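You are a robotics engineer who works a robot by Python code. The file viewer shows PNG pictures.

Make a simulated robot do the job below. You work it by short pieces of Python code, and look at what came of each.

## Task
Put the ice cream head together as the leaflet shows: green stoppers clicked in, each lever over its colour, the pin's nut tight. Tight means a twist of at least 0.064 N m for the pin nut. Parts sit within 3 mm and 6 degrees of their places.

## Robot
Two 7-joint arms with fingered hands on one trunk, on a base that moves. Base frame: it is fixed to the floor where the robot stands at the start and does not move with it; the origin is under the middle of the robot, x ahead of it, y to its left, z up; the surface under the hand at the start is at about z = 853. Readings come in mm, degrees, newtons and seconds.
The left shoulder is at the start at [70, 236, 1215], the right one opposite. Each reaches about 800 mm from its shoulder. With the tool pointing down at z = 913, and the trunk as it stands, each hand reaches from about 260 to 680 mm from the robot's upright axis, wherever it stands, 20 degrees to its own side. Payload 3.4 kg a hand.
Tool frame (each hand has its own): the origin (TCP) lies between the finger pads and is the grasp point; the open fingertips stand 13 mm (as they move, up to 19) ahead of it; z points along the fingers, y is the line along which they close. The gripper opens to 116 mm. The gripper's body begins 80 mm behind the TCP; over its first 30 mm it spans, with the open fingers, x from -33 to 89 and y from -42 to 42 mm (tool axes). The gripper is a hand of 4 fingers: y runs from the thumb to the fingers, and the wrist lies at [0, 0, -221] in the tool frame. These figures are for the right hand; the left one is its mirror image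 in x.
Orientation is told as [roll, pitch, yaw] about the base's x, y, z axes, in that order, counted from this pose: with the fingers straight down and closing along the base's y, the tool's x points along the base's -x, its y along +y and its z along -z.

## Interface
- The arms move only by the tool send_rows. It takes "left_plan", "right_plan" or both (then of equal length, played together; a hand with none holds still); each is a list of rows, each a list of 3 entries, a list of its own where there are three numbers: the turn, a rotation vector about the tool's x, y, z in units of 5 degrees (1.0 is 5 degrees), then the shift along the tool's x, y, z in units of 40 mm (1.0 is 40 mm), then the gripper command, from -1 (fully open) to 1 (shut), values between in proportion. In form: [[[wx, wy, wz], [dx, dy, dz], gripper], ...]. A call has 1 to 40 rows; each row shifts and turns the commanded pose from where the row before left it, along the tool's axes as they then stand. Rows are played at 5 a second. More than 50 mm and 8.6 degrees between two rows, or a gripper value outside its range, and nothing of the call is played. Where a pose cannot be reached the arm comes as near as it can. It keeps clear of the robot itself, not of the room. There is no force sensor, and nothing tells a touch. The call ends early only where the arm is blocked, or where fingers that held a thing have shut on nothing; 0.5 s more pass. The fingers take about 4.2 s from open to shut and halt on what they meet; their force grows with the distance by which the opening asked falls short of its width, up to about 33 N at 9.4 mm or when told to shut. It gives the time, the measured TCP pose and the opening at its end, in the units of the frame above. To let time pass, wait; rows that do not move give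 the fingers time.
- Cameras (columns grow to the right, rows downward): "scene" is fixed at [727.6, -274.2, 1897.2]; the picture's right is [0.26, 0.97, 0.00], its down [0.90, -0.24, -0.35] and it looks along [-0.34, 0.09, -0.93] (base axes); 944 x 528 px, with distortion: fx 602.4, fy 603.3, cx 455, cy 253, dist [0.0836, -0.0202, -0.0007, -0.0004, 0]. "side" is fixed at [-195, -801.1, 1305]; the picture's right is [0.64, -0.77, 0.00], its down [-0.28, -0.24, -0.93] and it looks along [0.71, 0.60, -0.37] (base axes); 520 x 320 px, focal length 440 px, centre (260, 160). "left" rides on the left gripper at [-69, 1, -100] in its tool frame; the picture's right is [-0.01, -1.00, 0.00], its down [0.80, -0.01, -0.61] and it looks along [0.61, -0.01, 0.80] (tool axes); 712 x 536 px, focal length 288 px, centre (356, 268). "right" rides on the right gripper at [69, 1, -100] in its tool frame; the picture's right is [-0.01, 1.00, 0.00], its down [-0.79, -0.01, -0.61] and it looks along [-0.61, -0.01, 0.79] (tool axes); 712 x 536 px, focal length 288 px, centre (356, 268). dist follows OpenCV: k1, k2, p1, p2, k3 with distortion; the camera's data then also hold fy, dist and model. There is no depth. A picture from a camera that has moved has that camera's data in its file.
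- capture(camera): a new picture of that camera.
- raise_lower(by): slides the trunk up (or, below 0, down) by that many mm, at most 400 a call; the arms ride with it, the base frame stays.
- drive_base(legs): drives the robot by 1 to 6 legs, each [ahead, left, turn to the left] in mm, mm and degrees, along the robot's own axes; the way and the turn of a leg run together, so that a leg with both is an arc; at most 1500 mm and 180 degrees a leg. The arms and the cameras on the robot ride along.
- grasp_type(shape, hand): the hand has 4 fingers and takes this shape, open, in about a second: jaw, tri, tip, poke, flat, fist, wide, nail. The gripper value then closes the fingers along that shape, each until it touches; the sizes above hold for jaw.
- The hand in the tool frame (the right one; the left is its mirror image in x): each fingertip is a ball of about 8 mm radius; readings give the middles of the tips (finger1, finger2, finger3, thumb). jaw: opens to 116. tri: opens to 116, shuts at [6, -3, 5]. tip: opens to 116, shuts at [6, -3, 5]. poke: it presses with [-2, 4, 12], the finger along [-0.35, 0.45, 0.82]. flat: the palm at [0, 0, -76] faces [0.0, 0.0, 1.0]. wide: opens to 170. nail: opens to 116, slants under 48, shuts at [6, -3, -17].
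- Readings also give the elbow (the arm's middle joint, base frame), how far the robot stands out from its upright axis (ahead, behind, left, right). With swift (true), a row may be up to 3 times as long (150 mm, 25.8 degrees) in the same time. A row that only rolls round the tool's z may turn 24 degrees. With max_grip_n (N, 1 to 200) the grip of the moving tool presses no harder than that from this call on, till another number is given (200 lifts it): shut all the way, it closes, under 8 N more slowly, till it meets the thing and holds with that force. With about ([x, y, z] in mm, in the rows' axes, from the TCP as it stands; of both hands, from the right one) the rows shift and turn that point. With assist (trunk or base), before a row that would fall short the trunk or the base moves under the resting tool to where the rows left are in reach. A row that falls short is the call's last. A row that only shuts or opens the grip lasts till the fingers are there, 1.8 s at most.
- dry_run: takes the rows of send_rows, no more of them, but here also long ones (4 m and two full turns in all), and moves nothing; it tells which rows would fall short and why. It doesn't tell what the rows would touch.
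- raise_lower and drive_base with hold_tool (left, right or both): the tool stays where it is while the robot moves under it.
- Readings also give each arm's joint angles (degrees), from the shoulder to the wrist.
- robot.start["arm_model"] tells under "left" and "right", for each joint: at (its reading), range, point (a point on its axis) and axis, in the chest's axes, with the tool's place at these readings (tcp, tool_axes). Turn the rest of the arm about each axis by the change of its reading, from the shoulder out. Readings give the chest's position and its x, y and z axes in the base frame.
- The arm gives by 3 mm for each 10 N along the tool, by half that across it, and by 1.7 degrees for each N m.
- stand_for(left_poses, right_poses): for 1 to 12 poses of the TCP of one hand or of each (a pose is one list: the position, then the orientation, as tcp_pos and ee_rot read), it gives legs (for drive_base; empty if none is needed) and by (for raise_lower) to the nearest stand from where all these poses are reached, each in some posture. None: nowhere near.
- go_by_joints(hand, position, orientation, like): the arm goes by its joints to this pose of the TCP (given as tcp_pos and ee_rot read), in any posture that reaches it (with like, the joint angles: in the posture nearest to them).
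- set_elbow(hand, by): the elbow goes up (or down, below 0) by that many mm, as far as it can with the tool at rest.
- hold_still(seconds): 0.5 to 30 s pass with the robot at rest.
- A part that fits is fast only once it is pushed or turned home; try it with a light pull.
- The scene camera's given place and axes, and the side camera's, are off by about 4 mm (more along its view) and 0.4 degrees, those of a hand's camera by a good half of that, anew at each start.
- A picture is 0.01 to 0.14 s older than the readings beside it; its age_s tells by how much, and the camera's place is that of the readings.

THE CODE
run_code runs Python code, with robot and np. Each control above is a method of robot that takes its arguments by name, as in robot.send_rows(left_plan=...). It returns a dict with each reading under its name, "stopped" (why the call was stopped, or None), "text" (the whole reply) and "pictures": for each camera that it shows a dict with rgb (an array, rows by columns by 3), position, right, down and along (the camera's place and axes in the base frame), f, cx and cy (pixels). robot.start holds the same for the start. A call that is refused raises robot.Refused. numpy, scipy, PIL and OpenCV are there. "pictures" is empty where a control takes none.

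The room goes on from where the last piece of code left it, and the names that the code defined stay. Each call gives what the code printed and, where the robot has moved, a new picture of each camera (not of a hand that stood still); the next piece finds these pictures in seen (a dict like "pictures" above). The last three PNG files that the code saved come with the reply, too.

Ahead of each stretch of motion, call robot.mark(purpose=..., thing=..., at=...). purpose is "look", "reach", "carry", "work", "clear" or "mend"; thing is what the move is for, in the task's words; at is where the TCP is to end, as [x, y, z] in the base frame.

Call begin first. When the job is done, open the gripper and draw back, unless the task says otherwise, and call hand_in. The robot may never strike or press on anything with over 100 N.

Request:
begin()

```text
The code runs in /workdir/runs/start0.
clock: 0.0
left_tcp_pos: [474.4, 135.9, 1150.1]
left_ee_rot: [0.0, 0.1, 0.0]
left_finger_gap: 115.8
left_shape: jaw
left_fingertips: [[-19.9, 66.2, 5.2], [18.8, 66.3, 4.8], [19.0, -66.3, 5.0], [-18.9, -66.1, 5.3]]
left_joint angles: [93.5, 32.6, -66.5, 92.0, -85.8, 115.2, -29.0]
left_elbow: [310.1, 361.0, 1241.2]
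right_tcp_pos: [363.7, -192.9, 1166.0]
right_ee_rot: [0.0, 0.1, 0.0]
right_finger_gap: 115.7
right_shape: jaw
right_fingertips: [[18.5, 66.1, 4.9], [-18.1, 65.7, 4.9], [-18.9, -65.5, 5.0], [19.0, -65.7, 5.4]]
right_joint angles: [-9.0, 143.6, 32.2, 119.6, -36.6, 76.2, 133.3]
right_elbow: [129.3, -386.9, 1438.0]
trunk travel left (down, up): [-721.0, 219.0]
robot x, y, heading: [1.3, -0.4, -0.1]
stands out: [570.0, 263.0, 435.0, 460.0]
chest position: [3.6, 0.3, 1215.3]
chest axes: [[1.0, 0.0, -0.0025], [0.0, 1.0, 0.0002], [0.0025, -0.0002, 1.0]]
at 0 s; pictures: scene, right, left, side
```

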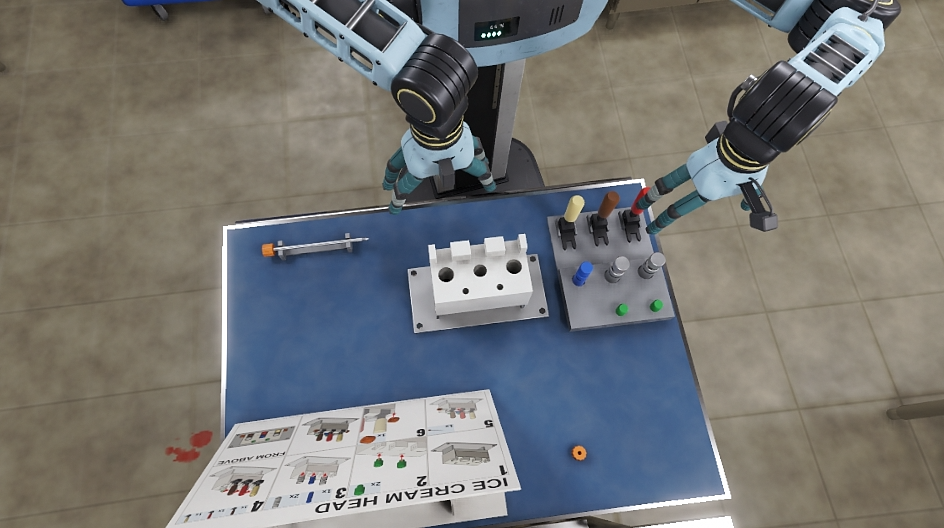

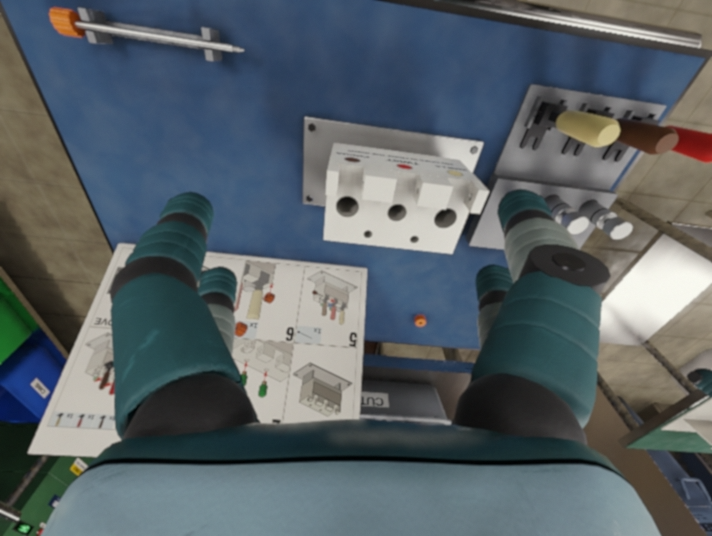

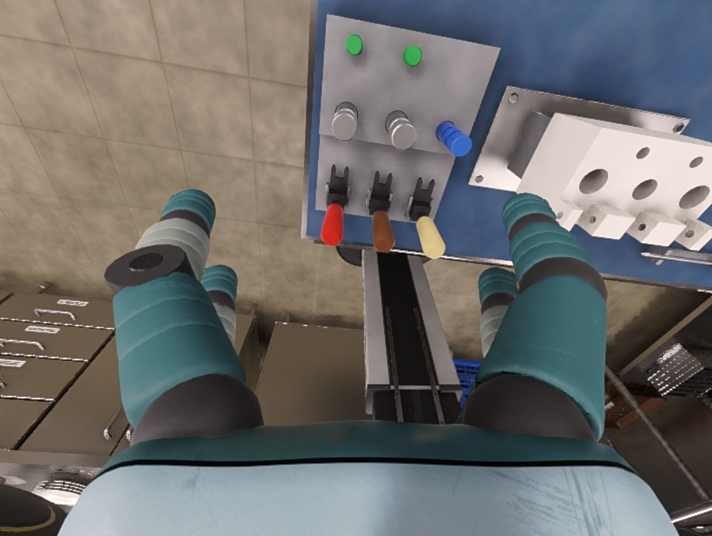

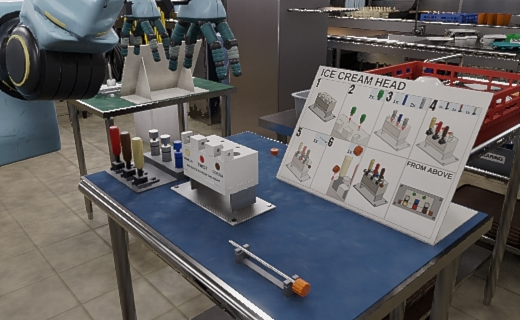

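```python
from PIL import Image
import cv2, os
print(robot.start.keys())
P=robot.start['pictures']
for k,v in P.items():
    print(k,{a:(b if a!='rgb' else b.shape) for a,b in v.items()})
    Image.fromarray(v['rgb']).save(f'start_{k}.png')
def crop(im,box,s,name,rot=0):
    a=Image.fromarray(im).crop(box)
    a=a.resize((int(a.width*s),int(a.height*s)),Image.LANCZOS)
    if rot: a=a.rotate(rot,expand=True)
    a.save(name)
crop(P['scene']['rgb'],(160,380,530,528),4,'a.png',180)
crop(P['side']['rgb'],(270,55,500,255),5,'b.png')
crop(P['scene']['rgb'],(390,170,700,350),4.5,'c.png')
print(robot.start['arm_model'])
```

```text
dict_keys(['stopped', 'text', 'clock', 'left_tcp_pos', 'left_ee_rot', 'left_finger_gap', 'left_shape', 'left_fingertips', 'left_joint angles', 'left_elbow', 'right_tcp_pos', 'right_ee_rot', 'right_finger_gap', 'right_shape', 'right_fingertips', 'right_joint angles', 'right_elbow', 'trunk travel left (down, up)', 'robot x, y, heading', 'stands out', 'chest position', 'chest axes', 'pictures', 'arm_model'])
scene {'position': array([ 727.6, -274.2, 1897.2]), 'right': array([0.2567, 0.9665, 0.    ]), 'down': array([ 0.9036, -0.24  , -0.3548]), 'along': array([-0.3429,  0.0911, -0.9349]), 'f': 602.4, 'cx': 455.0, 'cy': 253.0, 'fy': 603.3, 'dist': array([ 0.0836, -0.0202, -0.0007, -0.0004,  0.    ]), 'model': 'radial', 'age_s': 0.052, 'rgb': (528, 944, 3)}
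right {'position': array([ 294.3, -191.2, 1264.7]), 'right': array([0.0077, 1.    , 0.0015]), 'down': array([ 0.7957, -0.007 ,  0.6057]), 'along': array([ 0.6057, -0.0035, -0.7957]), 'f': 288.3, 'cx': 356.0, 'cy': 268.0, 'age_s': 0.027, 'rgb': (536, 712, 3)}
left {'position': array([ 542.5,  135.6, 1250.6]), 'right': array([ 9.6e-03, -1.0e+00,  8.0e-04]), 'down': array([-0.7945, -0.0071,  0.6073]), 'along': array([-0.6073, -0.0065, -0.7945]), 'f': 288.3, 'cx': 356.0, 'cy': 268.0, 'age_s': 0.043, 'rgb': (536, 712, 3)}
side {'position': array([-195. , -801.1, 1305. ]), 'right': array([ 0.6439, -0.7651,  0.    ]), 'down': array([-0.2807, -0.2362, -0.9303]), 'along': array([ 0.7117,  0.599 , -0.3668]), 'f': 439.6, 'cx': 260.0, 'cy': 160.0, 'age_s': 0.051, 'rgb': (320, 520, 3)}
{'left': {'at': [93.52, 32.59, -66.46, 92.04, -85.83, 115.22, -28.96], 'range': [[-66.0, 170.0], [-23.0, 147.0], [-147.0, 147.0], [2.0, 144.0], [-164.0, 164.0], [-115.0, 115.0], [-172.0, 172.0]], 'point': [[67.0, 169.4, 0.2], [67.0, 236.3, 0.2], [136.0, 280.5, 4.6], [310.4, 361.5, 27.3], [377.4, 299.3, 70.8], [467.5, 136.0, 159.2], [467.8, 136.0, 104.2]], 'axis': [[0.0, -1.0, 0.0002], [-0.0639, 0.0002, 0.998], [-0.8409, -0.5386, -0.0538], [0.2733, -0.3367, -0.9011], [-0.4369, 0.7911, -0.4281], [0.8746, 0.4848, 0.0033], [-0.004, 0.0003, 1.0]], 'slides': [False, False, False, False, False, False, False], 'tcp': [468.4, 136.0, -62.3], 'tool_axes': [[-1.0, -0.0007, -0.004], [-0.0007, 1.0, -0.0003], [0.004, -0.0003, -1.0]]}, 'right': {'at': [-8.95, 143.61, 32.21, 119.63, -36.59, 76.25, 133.29], 'range': [[-66.0, 170.0], [-23.0, 147.0], [-147.0, 147.0], [2.0, 144.0], [-164.0, 164.0], [-115.0, 115.0], [-172.0, 172.0]], 'point': [[67.0, -168.9, 0.3], [67.0, -235.8, 0.3], [77.1, -284.5, 65.6], [126.1, -385.8, 223.1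], [210.4, -329.8, 222.8], [356.6, -192.3, 174.4], [356.8, -192.2, 119.4]], 'axis': [[0.0, -1.0, 0.0002], [-0.9882, 0.0, 0.1532], [0.1233, -0.5932, 0.7956], [-0.4498, 0.6812, 0.5776], [0.708, 0.6662, -0.2344], [-0.6857, 0.7279, -0.0023], [0.004, 0.0007, -1.0]], 'slides': [False, False, False, False, False, False, False], 'tcp': [357.5, -192.1, -47.0], 'tool_axes': [[-1.0, -0.0001, -0.004], [-0.0001, 1.0, 0.0007], [0.004, 0.0007, -1.0]]}}
at 0 s; pictures: a.png, b.png, c.png
```

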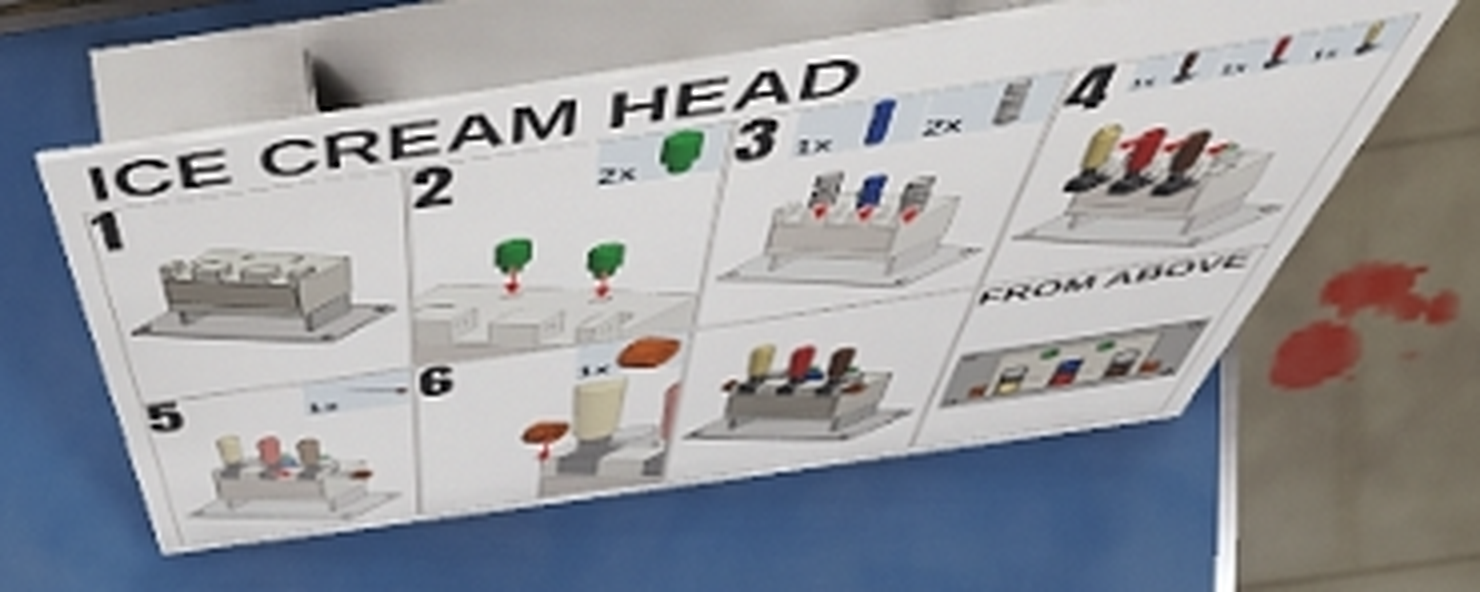

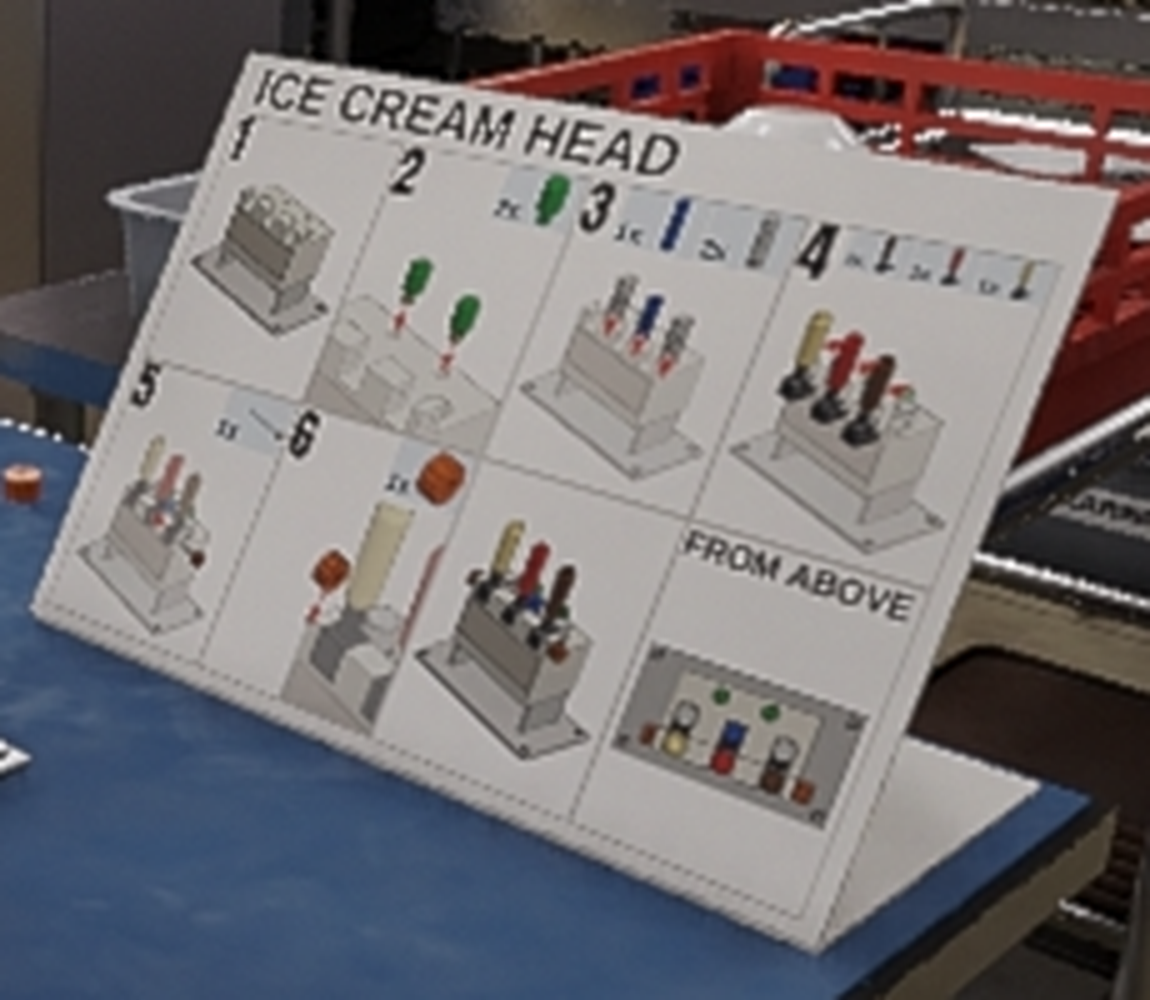

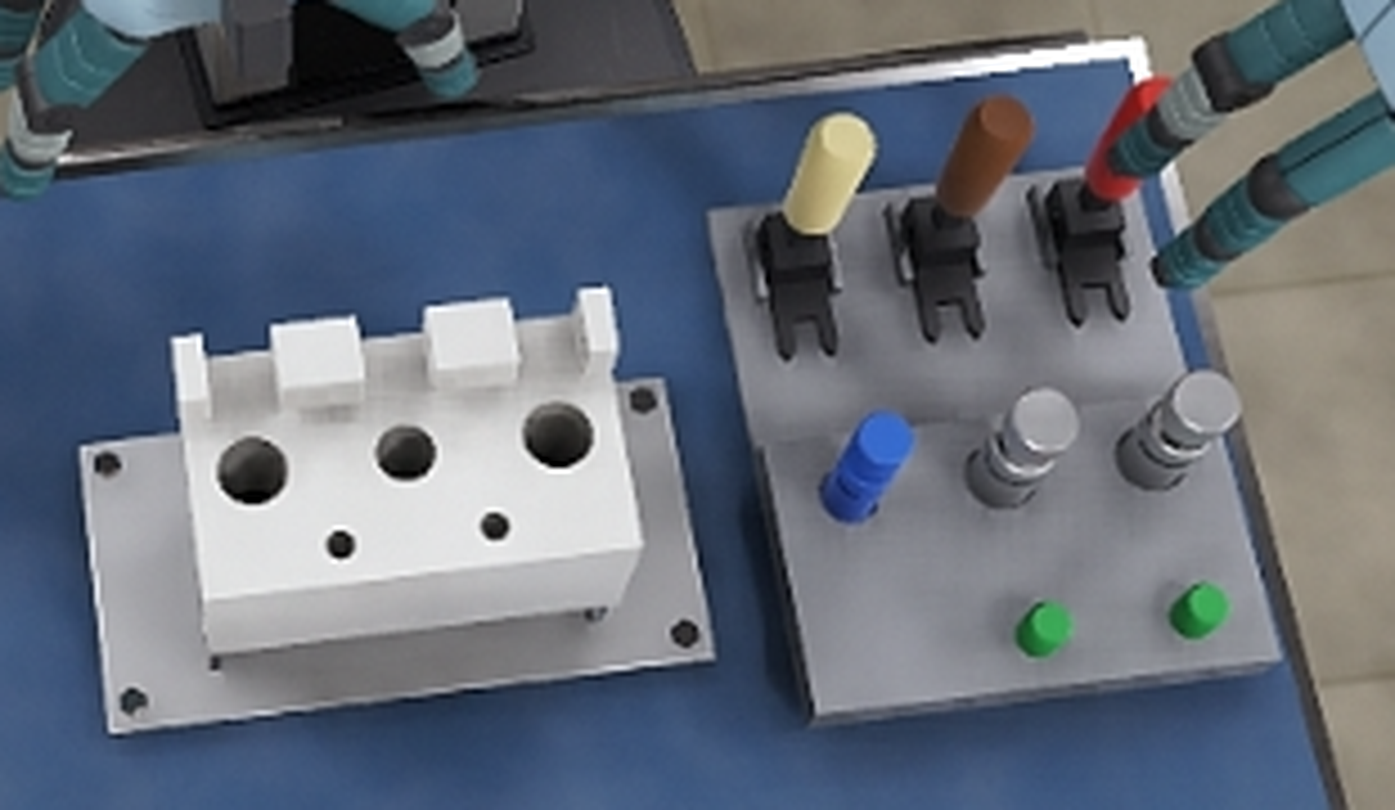

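```python
def cap(cam,n=6):
    ims=[]
    for i in range(n):
        r=robot.capture(camera=cam)
        p=r['pictures'][cam]
        ims.append(p['rgb'].astype(float))
    p=dict(p); p['rgb']=np.clip(np.mean(ims,0)+.5,0,255).astype(np.uint8)
    return p
r=robot.capture(camera='scene'); print(r['text'])
S={c:cap(c) for c in ['scene','side','left','right']}
crop(S['left']['rgb'],(290,0,520,270),5,'a.png')
crop(S['right']['rgb'],(290,70,712,270),3.5,'b.png')
crop(S['side']['rgb'],(95,110,325,305),6,'c.png')
print(robot.capture(camera='scene')['text'])
```

```text
taken
taken
at 0 s; pictures: a.png, b.png, c.png
```

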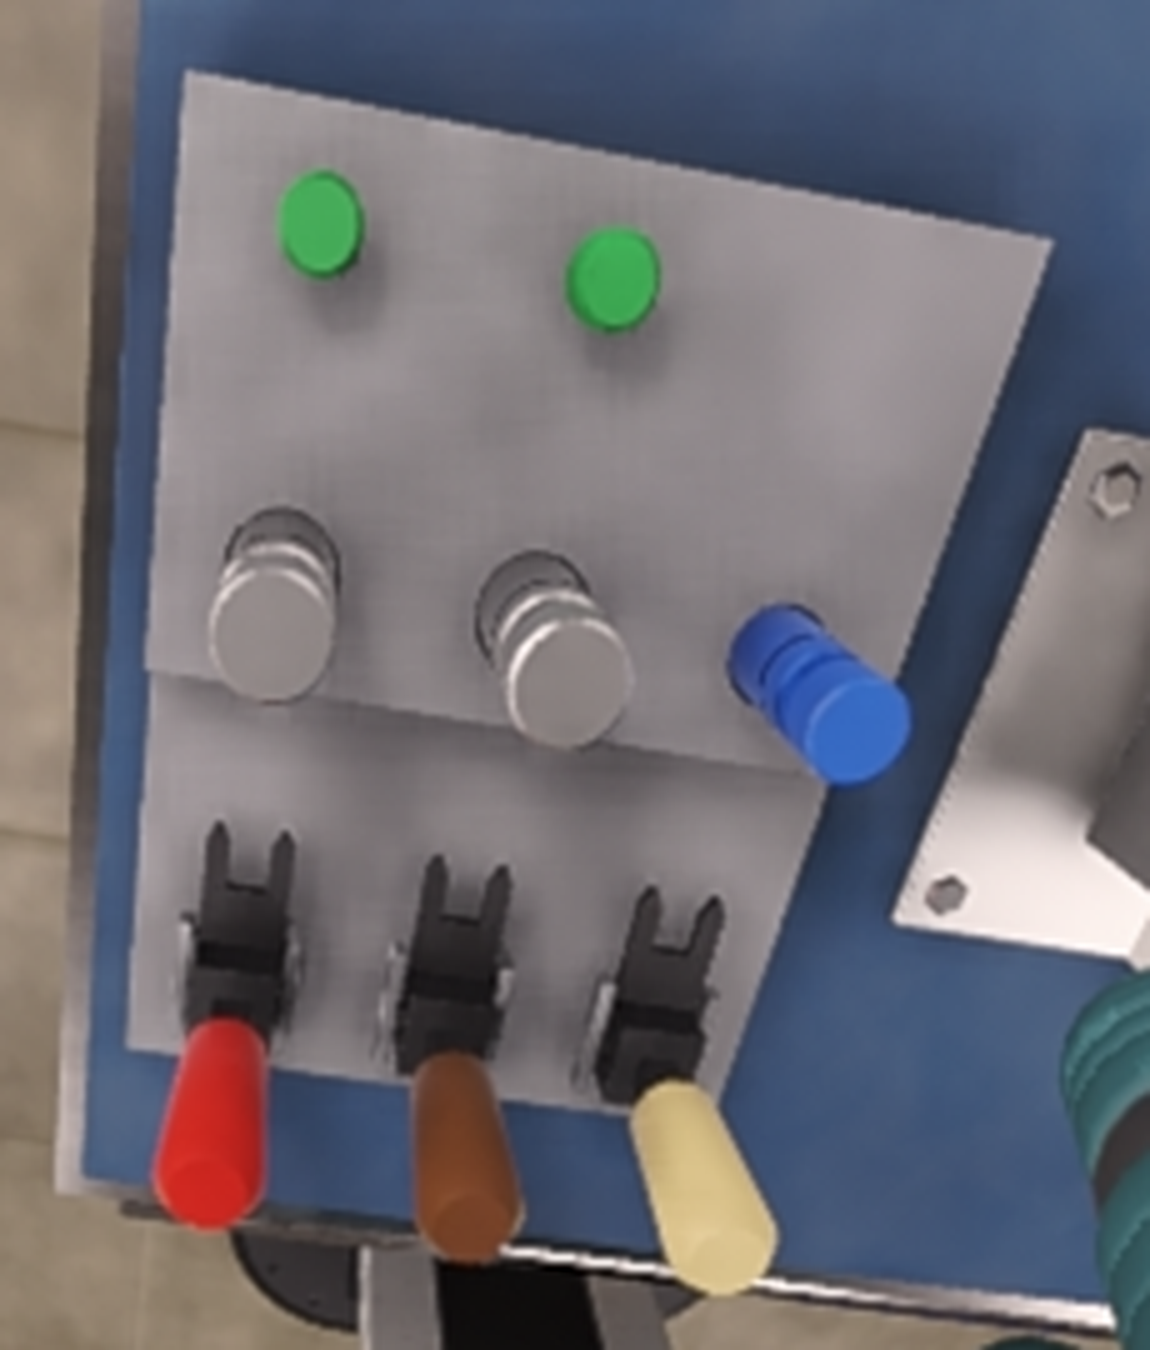

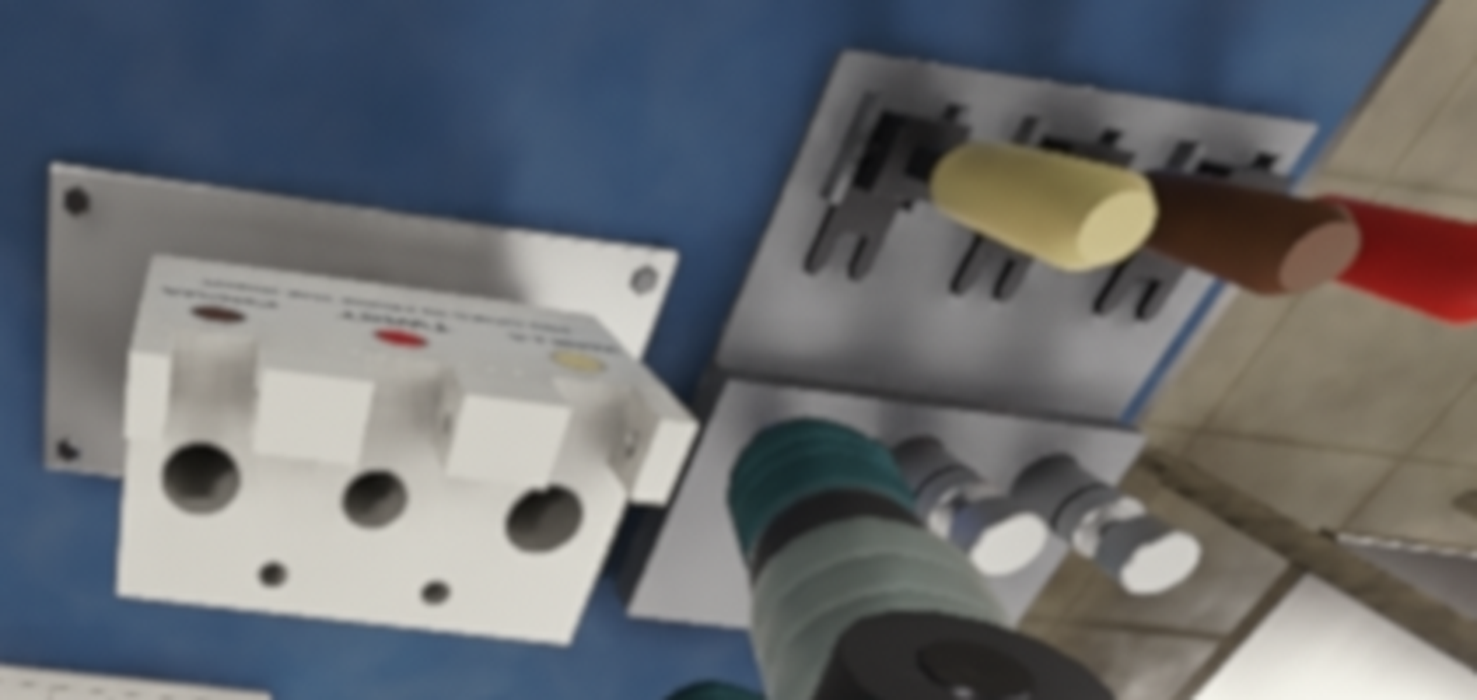

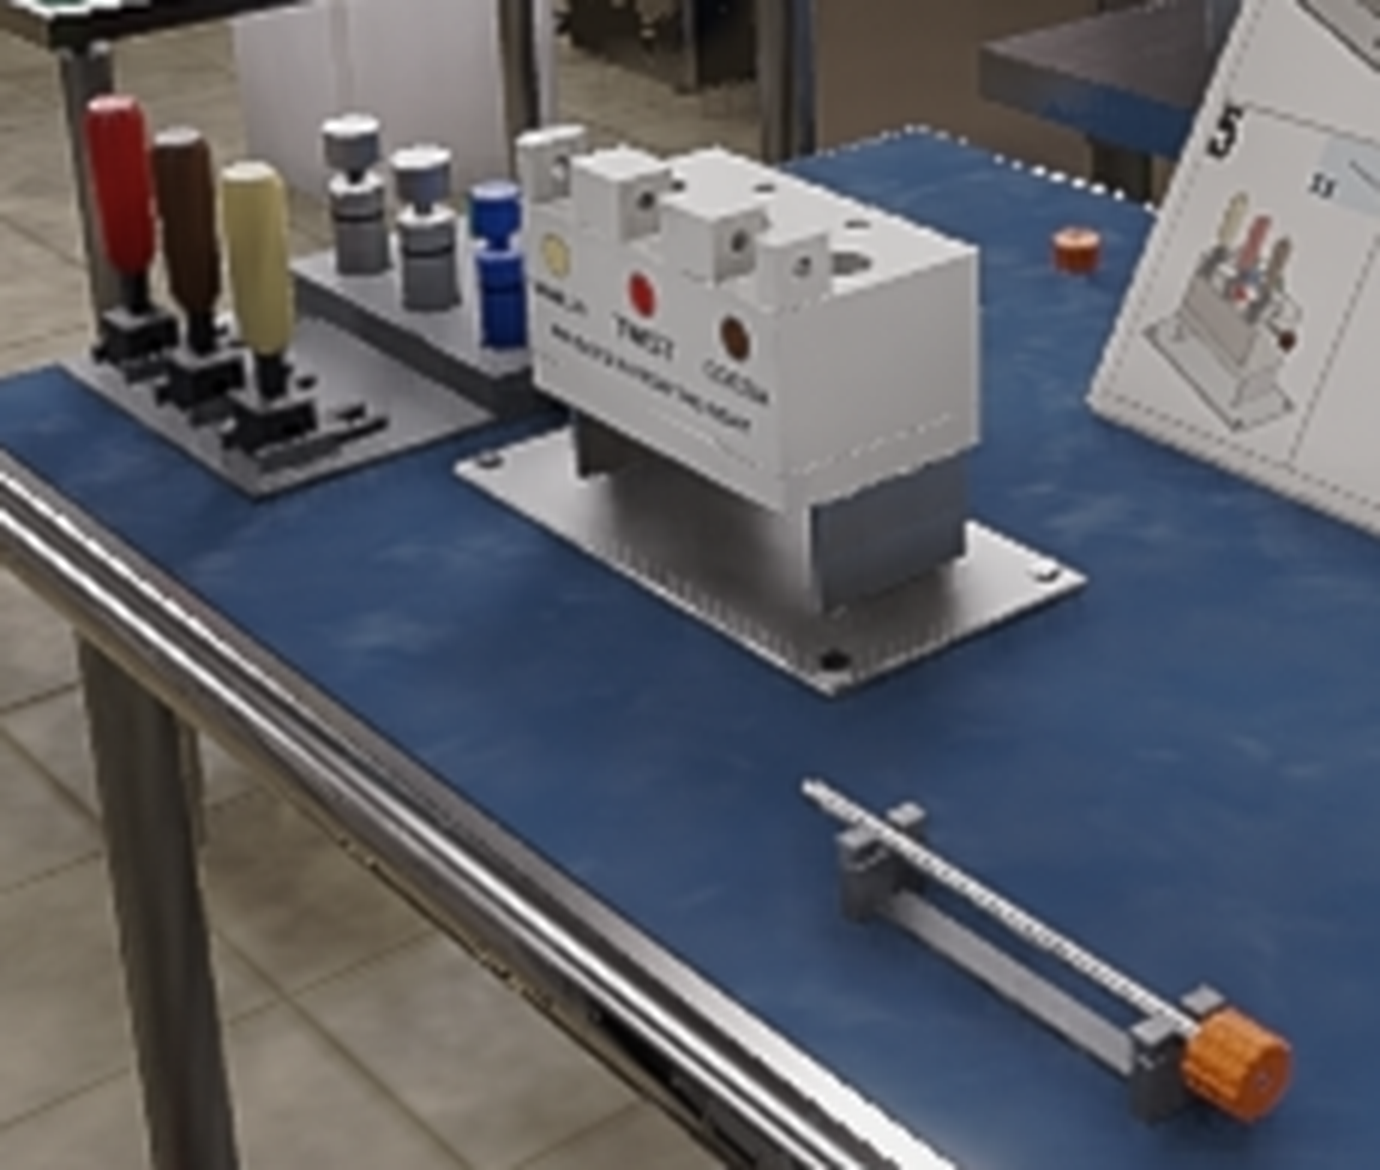

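```python
from PIL import ImageDraw
from scipy.spatial.transform import Rotation as Ro
from scipy.optimize import least_squares
np.set_printoptions(precision=2,suppress=True,linewidth=160)
def camR(c): return np.array([c['right'],c['down'],c['along']],float)
def proj(c,X):
    X=np.atleast_2d(np.array(X,float)); q=(X-np.array(c['position']))@camR(c).T
    x=q[:,0]/q[:,2]; y=q[:,1]/q[:,2]
    if 'dist' in c:
        k1,k2,p1,p2,k3=c['dist']; r2=x*x+y*y; d=1+k1*r2+k2*r2**2+k3*r2**3
        x,y=x*d+2*p1*x*y+p2*(r2+2*x*x), y*d+p1*(r2+2*y*y)+2*p2*x*y
    return np.stack([c['f']*x+c['cx'],c.get('fy',c['f'])*y+c['cy']],1)
def ray(c,uv):
    u,v=uv; x=(u-c['cx'])/c['f']; y=(v-c['cy'])/c.get('fy',c['f'])
    if 'dist' in c:
        k1,k2,p1,p2,k3=c['dist']; x0,y0=x,y
        for i in range(20):
            r2=x*x+y*y; d=1+k1*r2+k2*r2**2+k3*r2**3
            x,y=(x0-2*p1*x*y-p2*(r2+2*x*x))/d,(y0-p1*(r2+2*y*y)-2*p2*x*y)/d
    d=np.array([x,y,1.])@camR(c); return np.array(c['position'],float),d/np.linalg.norm(d)
def onz(c,uv,z):
    o,d=ray(c,uv); return o+d*(z-o[2])/d[2]
def tri(obs):
    A=np.zeros((3,3));b=np.zeros(3)
    for c,uv in obs:
        o,d=ray(c,uv); M=np.eye(3)-np.outer(d,d); A+=M;b+=M@o
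    X=np.linalg.solve(A,b)
    return X,[ (proj(c,X)[0]-uv).round(1) for c,uv in obs]
def zoom(c,box,s,name,pts=None,lines=None,step=10,gam=1.0,grid=True):
    # continuous pixel coordinates: pixel i spans [i,i+1)
    im=c['rgb'] if isinstance(c,dict) else c
    if gam!=1: im=(255*(im/255.)**gam).astype(np.uint8)
    a=Image.fromarray(im).crop(box); a=a.resize((int(a.width*s),int(a.height*s)),Image.BICUBIC)
    d=ImageDraw.Draw(a,'RGBA')
    if grid:
        for u in range(-(-box[0]//step)*step,box[2],step):
            d.line([((u-box[0])*s,0),((u-box[0])*s,a.height)],fill=(255,255,0,45)); d.text(((u-box[0])*s+2,2),str(u),fill=(255,255,0,255))
        for v in range(-(-box[1]//step)*step,box[3],step):
            d.line([(0,(v-box[1])*s),(a.width,(v-box[1])*s)],fill=(255,255,0,45)); d.text((2,(v-box[1])*s+2),str(v),fill=(255,255,0,255))
    if lines is not None:
        for L in lines:
            q=(proj(c,L)-box[:2])*s; d.line([tuple(x) for x in q],fill=(255,0,255,200),width=1)
    if pts is not None:
        for p in pts:
            q=(np.array(p)-box[:2])*s if len(p)==2 else (proj(c,p)[0]-box[:2])*s
            d.line([(q[0]-5,q[1]),(q[0]+5,q[1])],fill=(255,0,0,255)); d.line([(q[0],q[1]-5),(q[0],q[1]+5)],fill=(255,0,0,255))
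    a.save(name)
zoom(S['scene'],(400,225,560,340),9,'a.png')
zoom(S['left'],(460,75,712,275),6,'b.png')
zoom(S['right'],(295,105,500,265),7,'c.png')
```

```text
at 0 s; pictures: a.png, b.png, c.png
```

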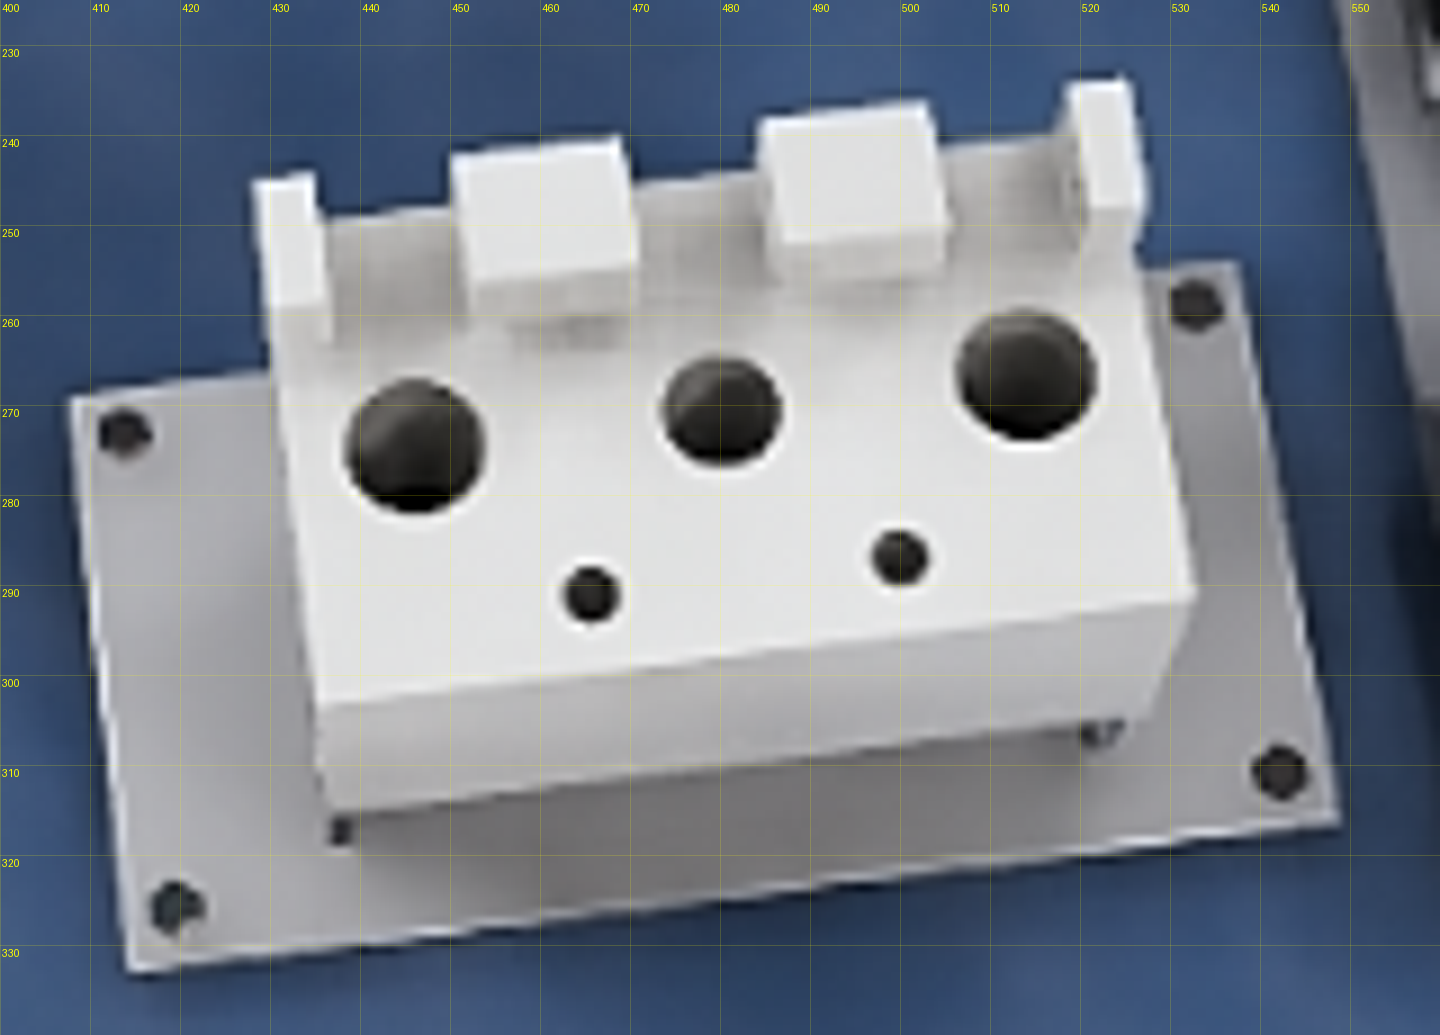

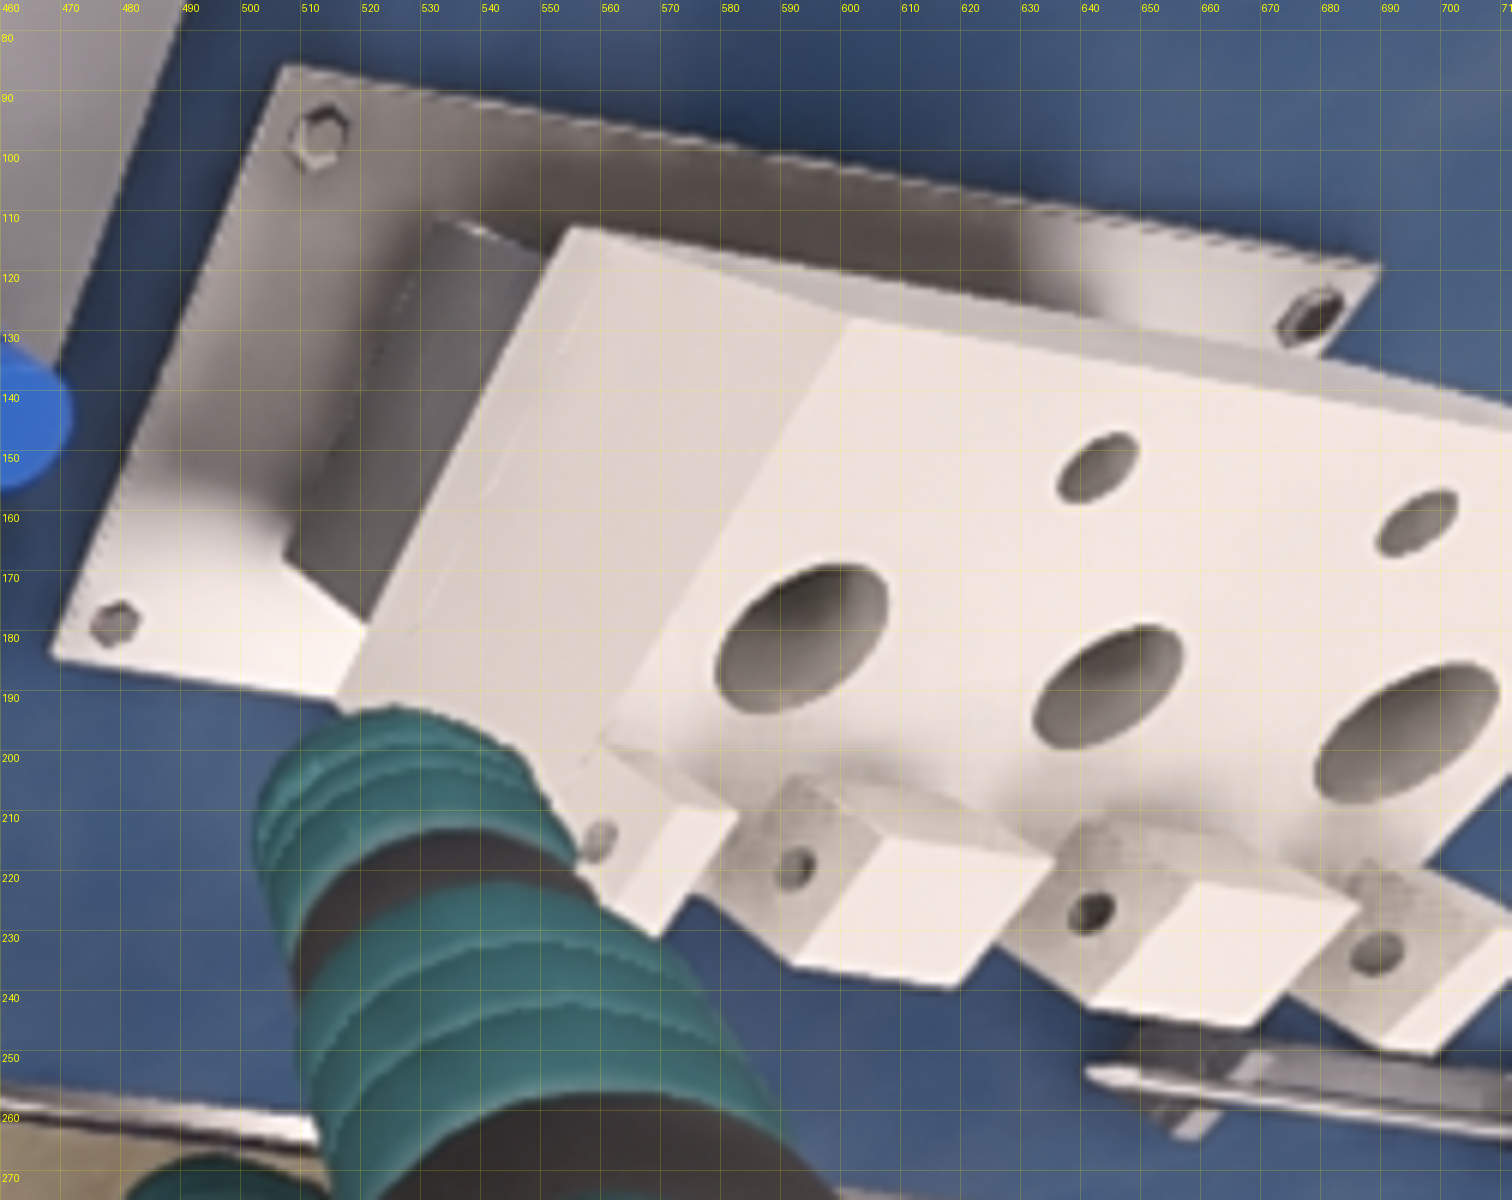

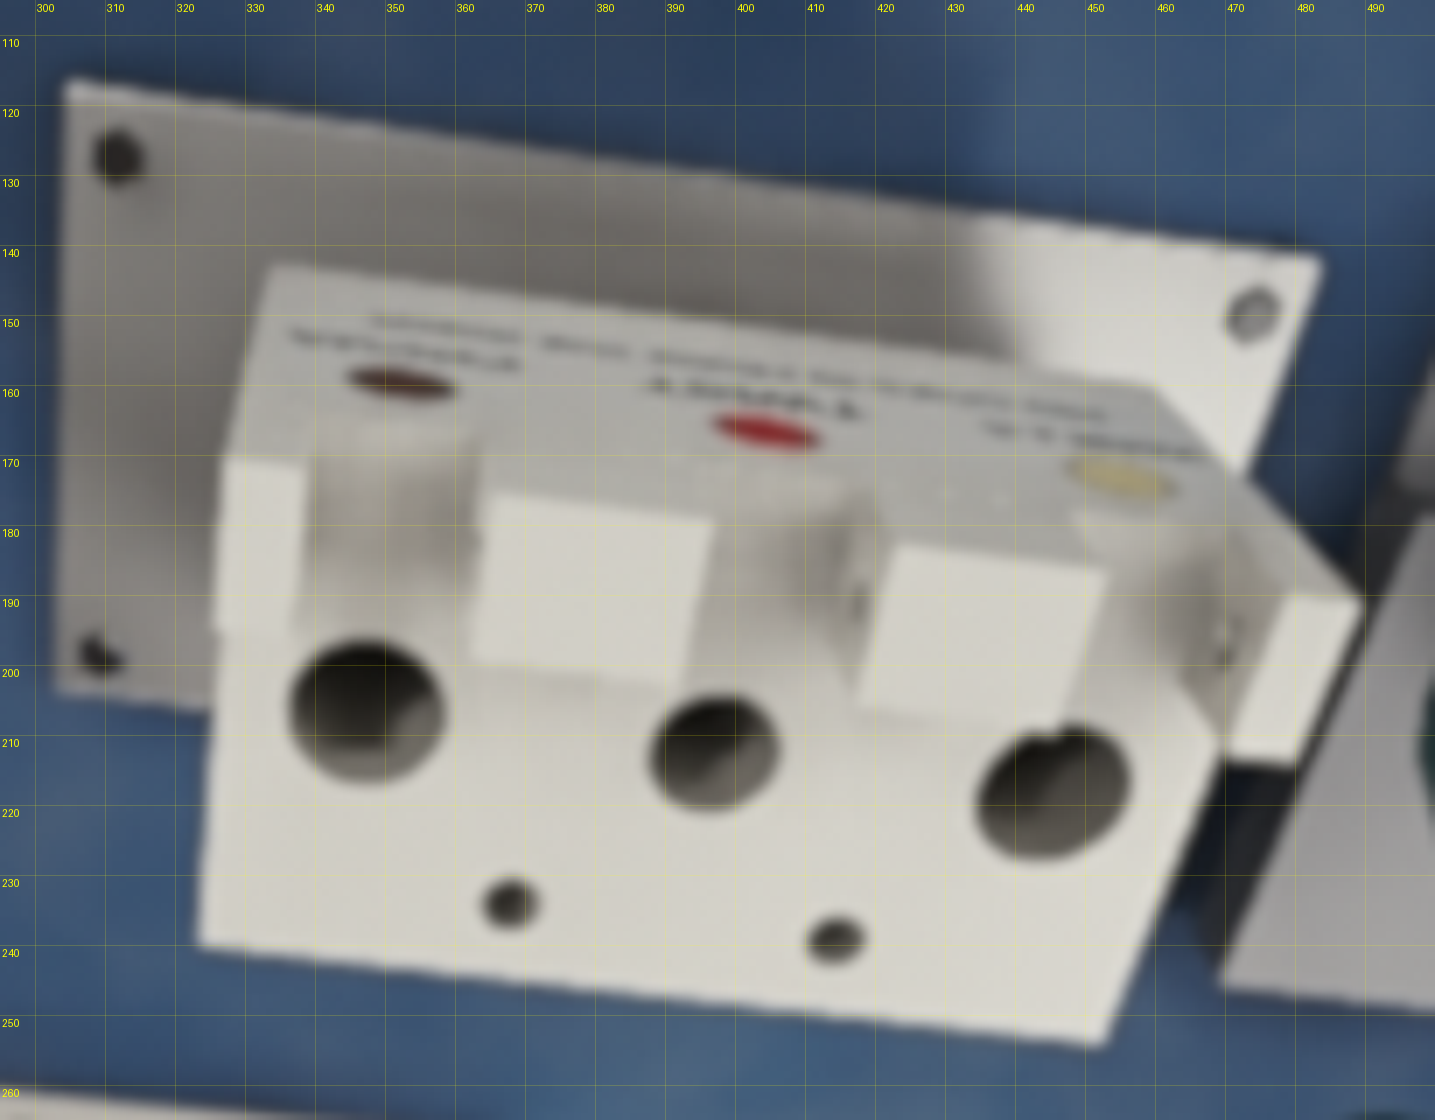

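```python
zoom(S['scene'],(540,180,685,335),9,'a.png',gam=0.8)
zoom(S['left'],(305,5,505,265),5.5,'b.png',gam=0.7)
zoom(S['side'],(100,120,285,230),8,'c.png',gam=0.7)
```

```text
at 0 s; pictures: a.png, b.png, c.png
```

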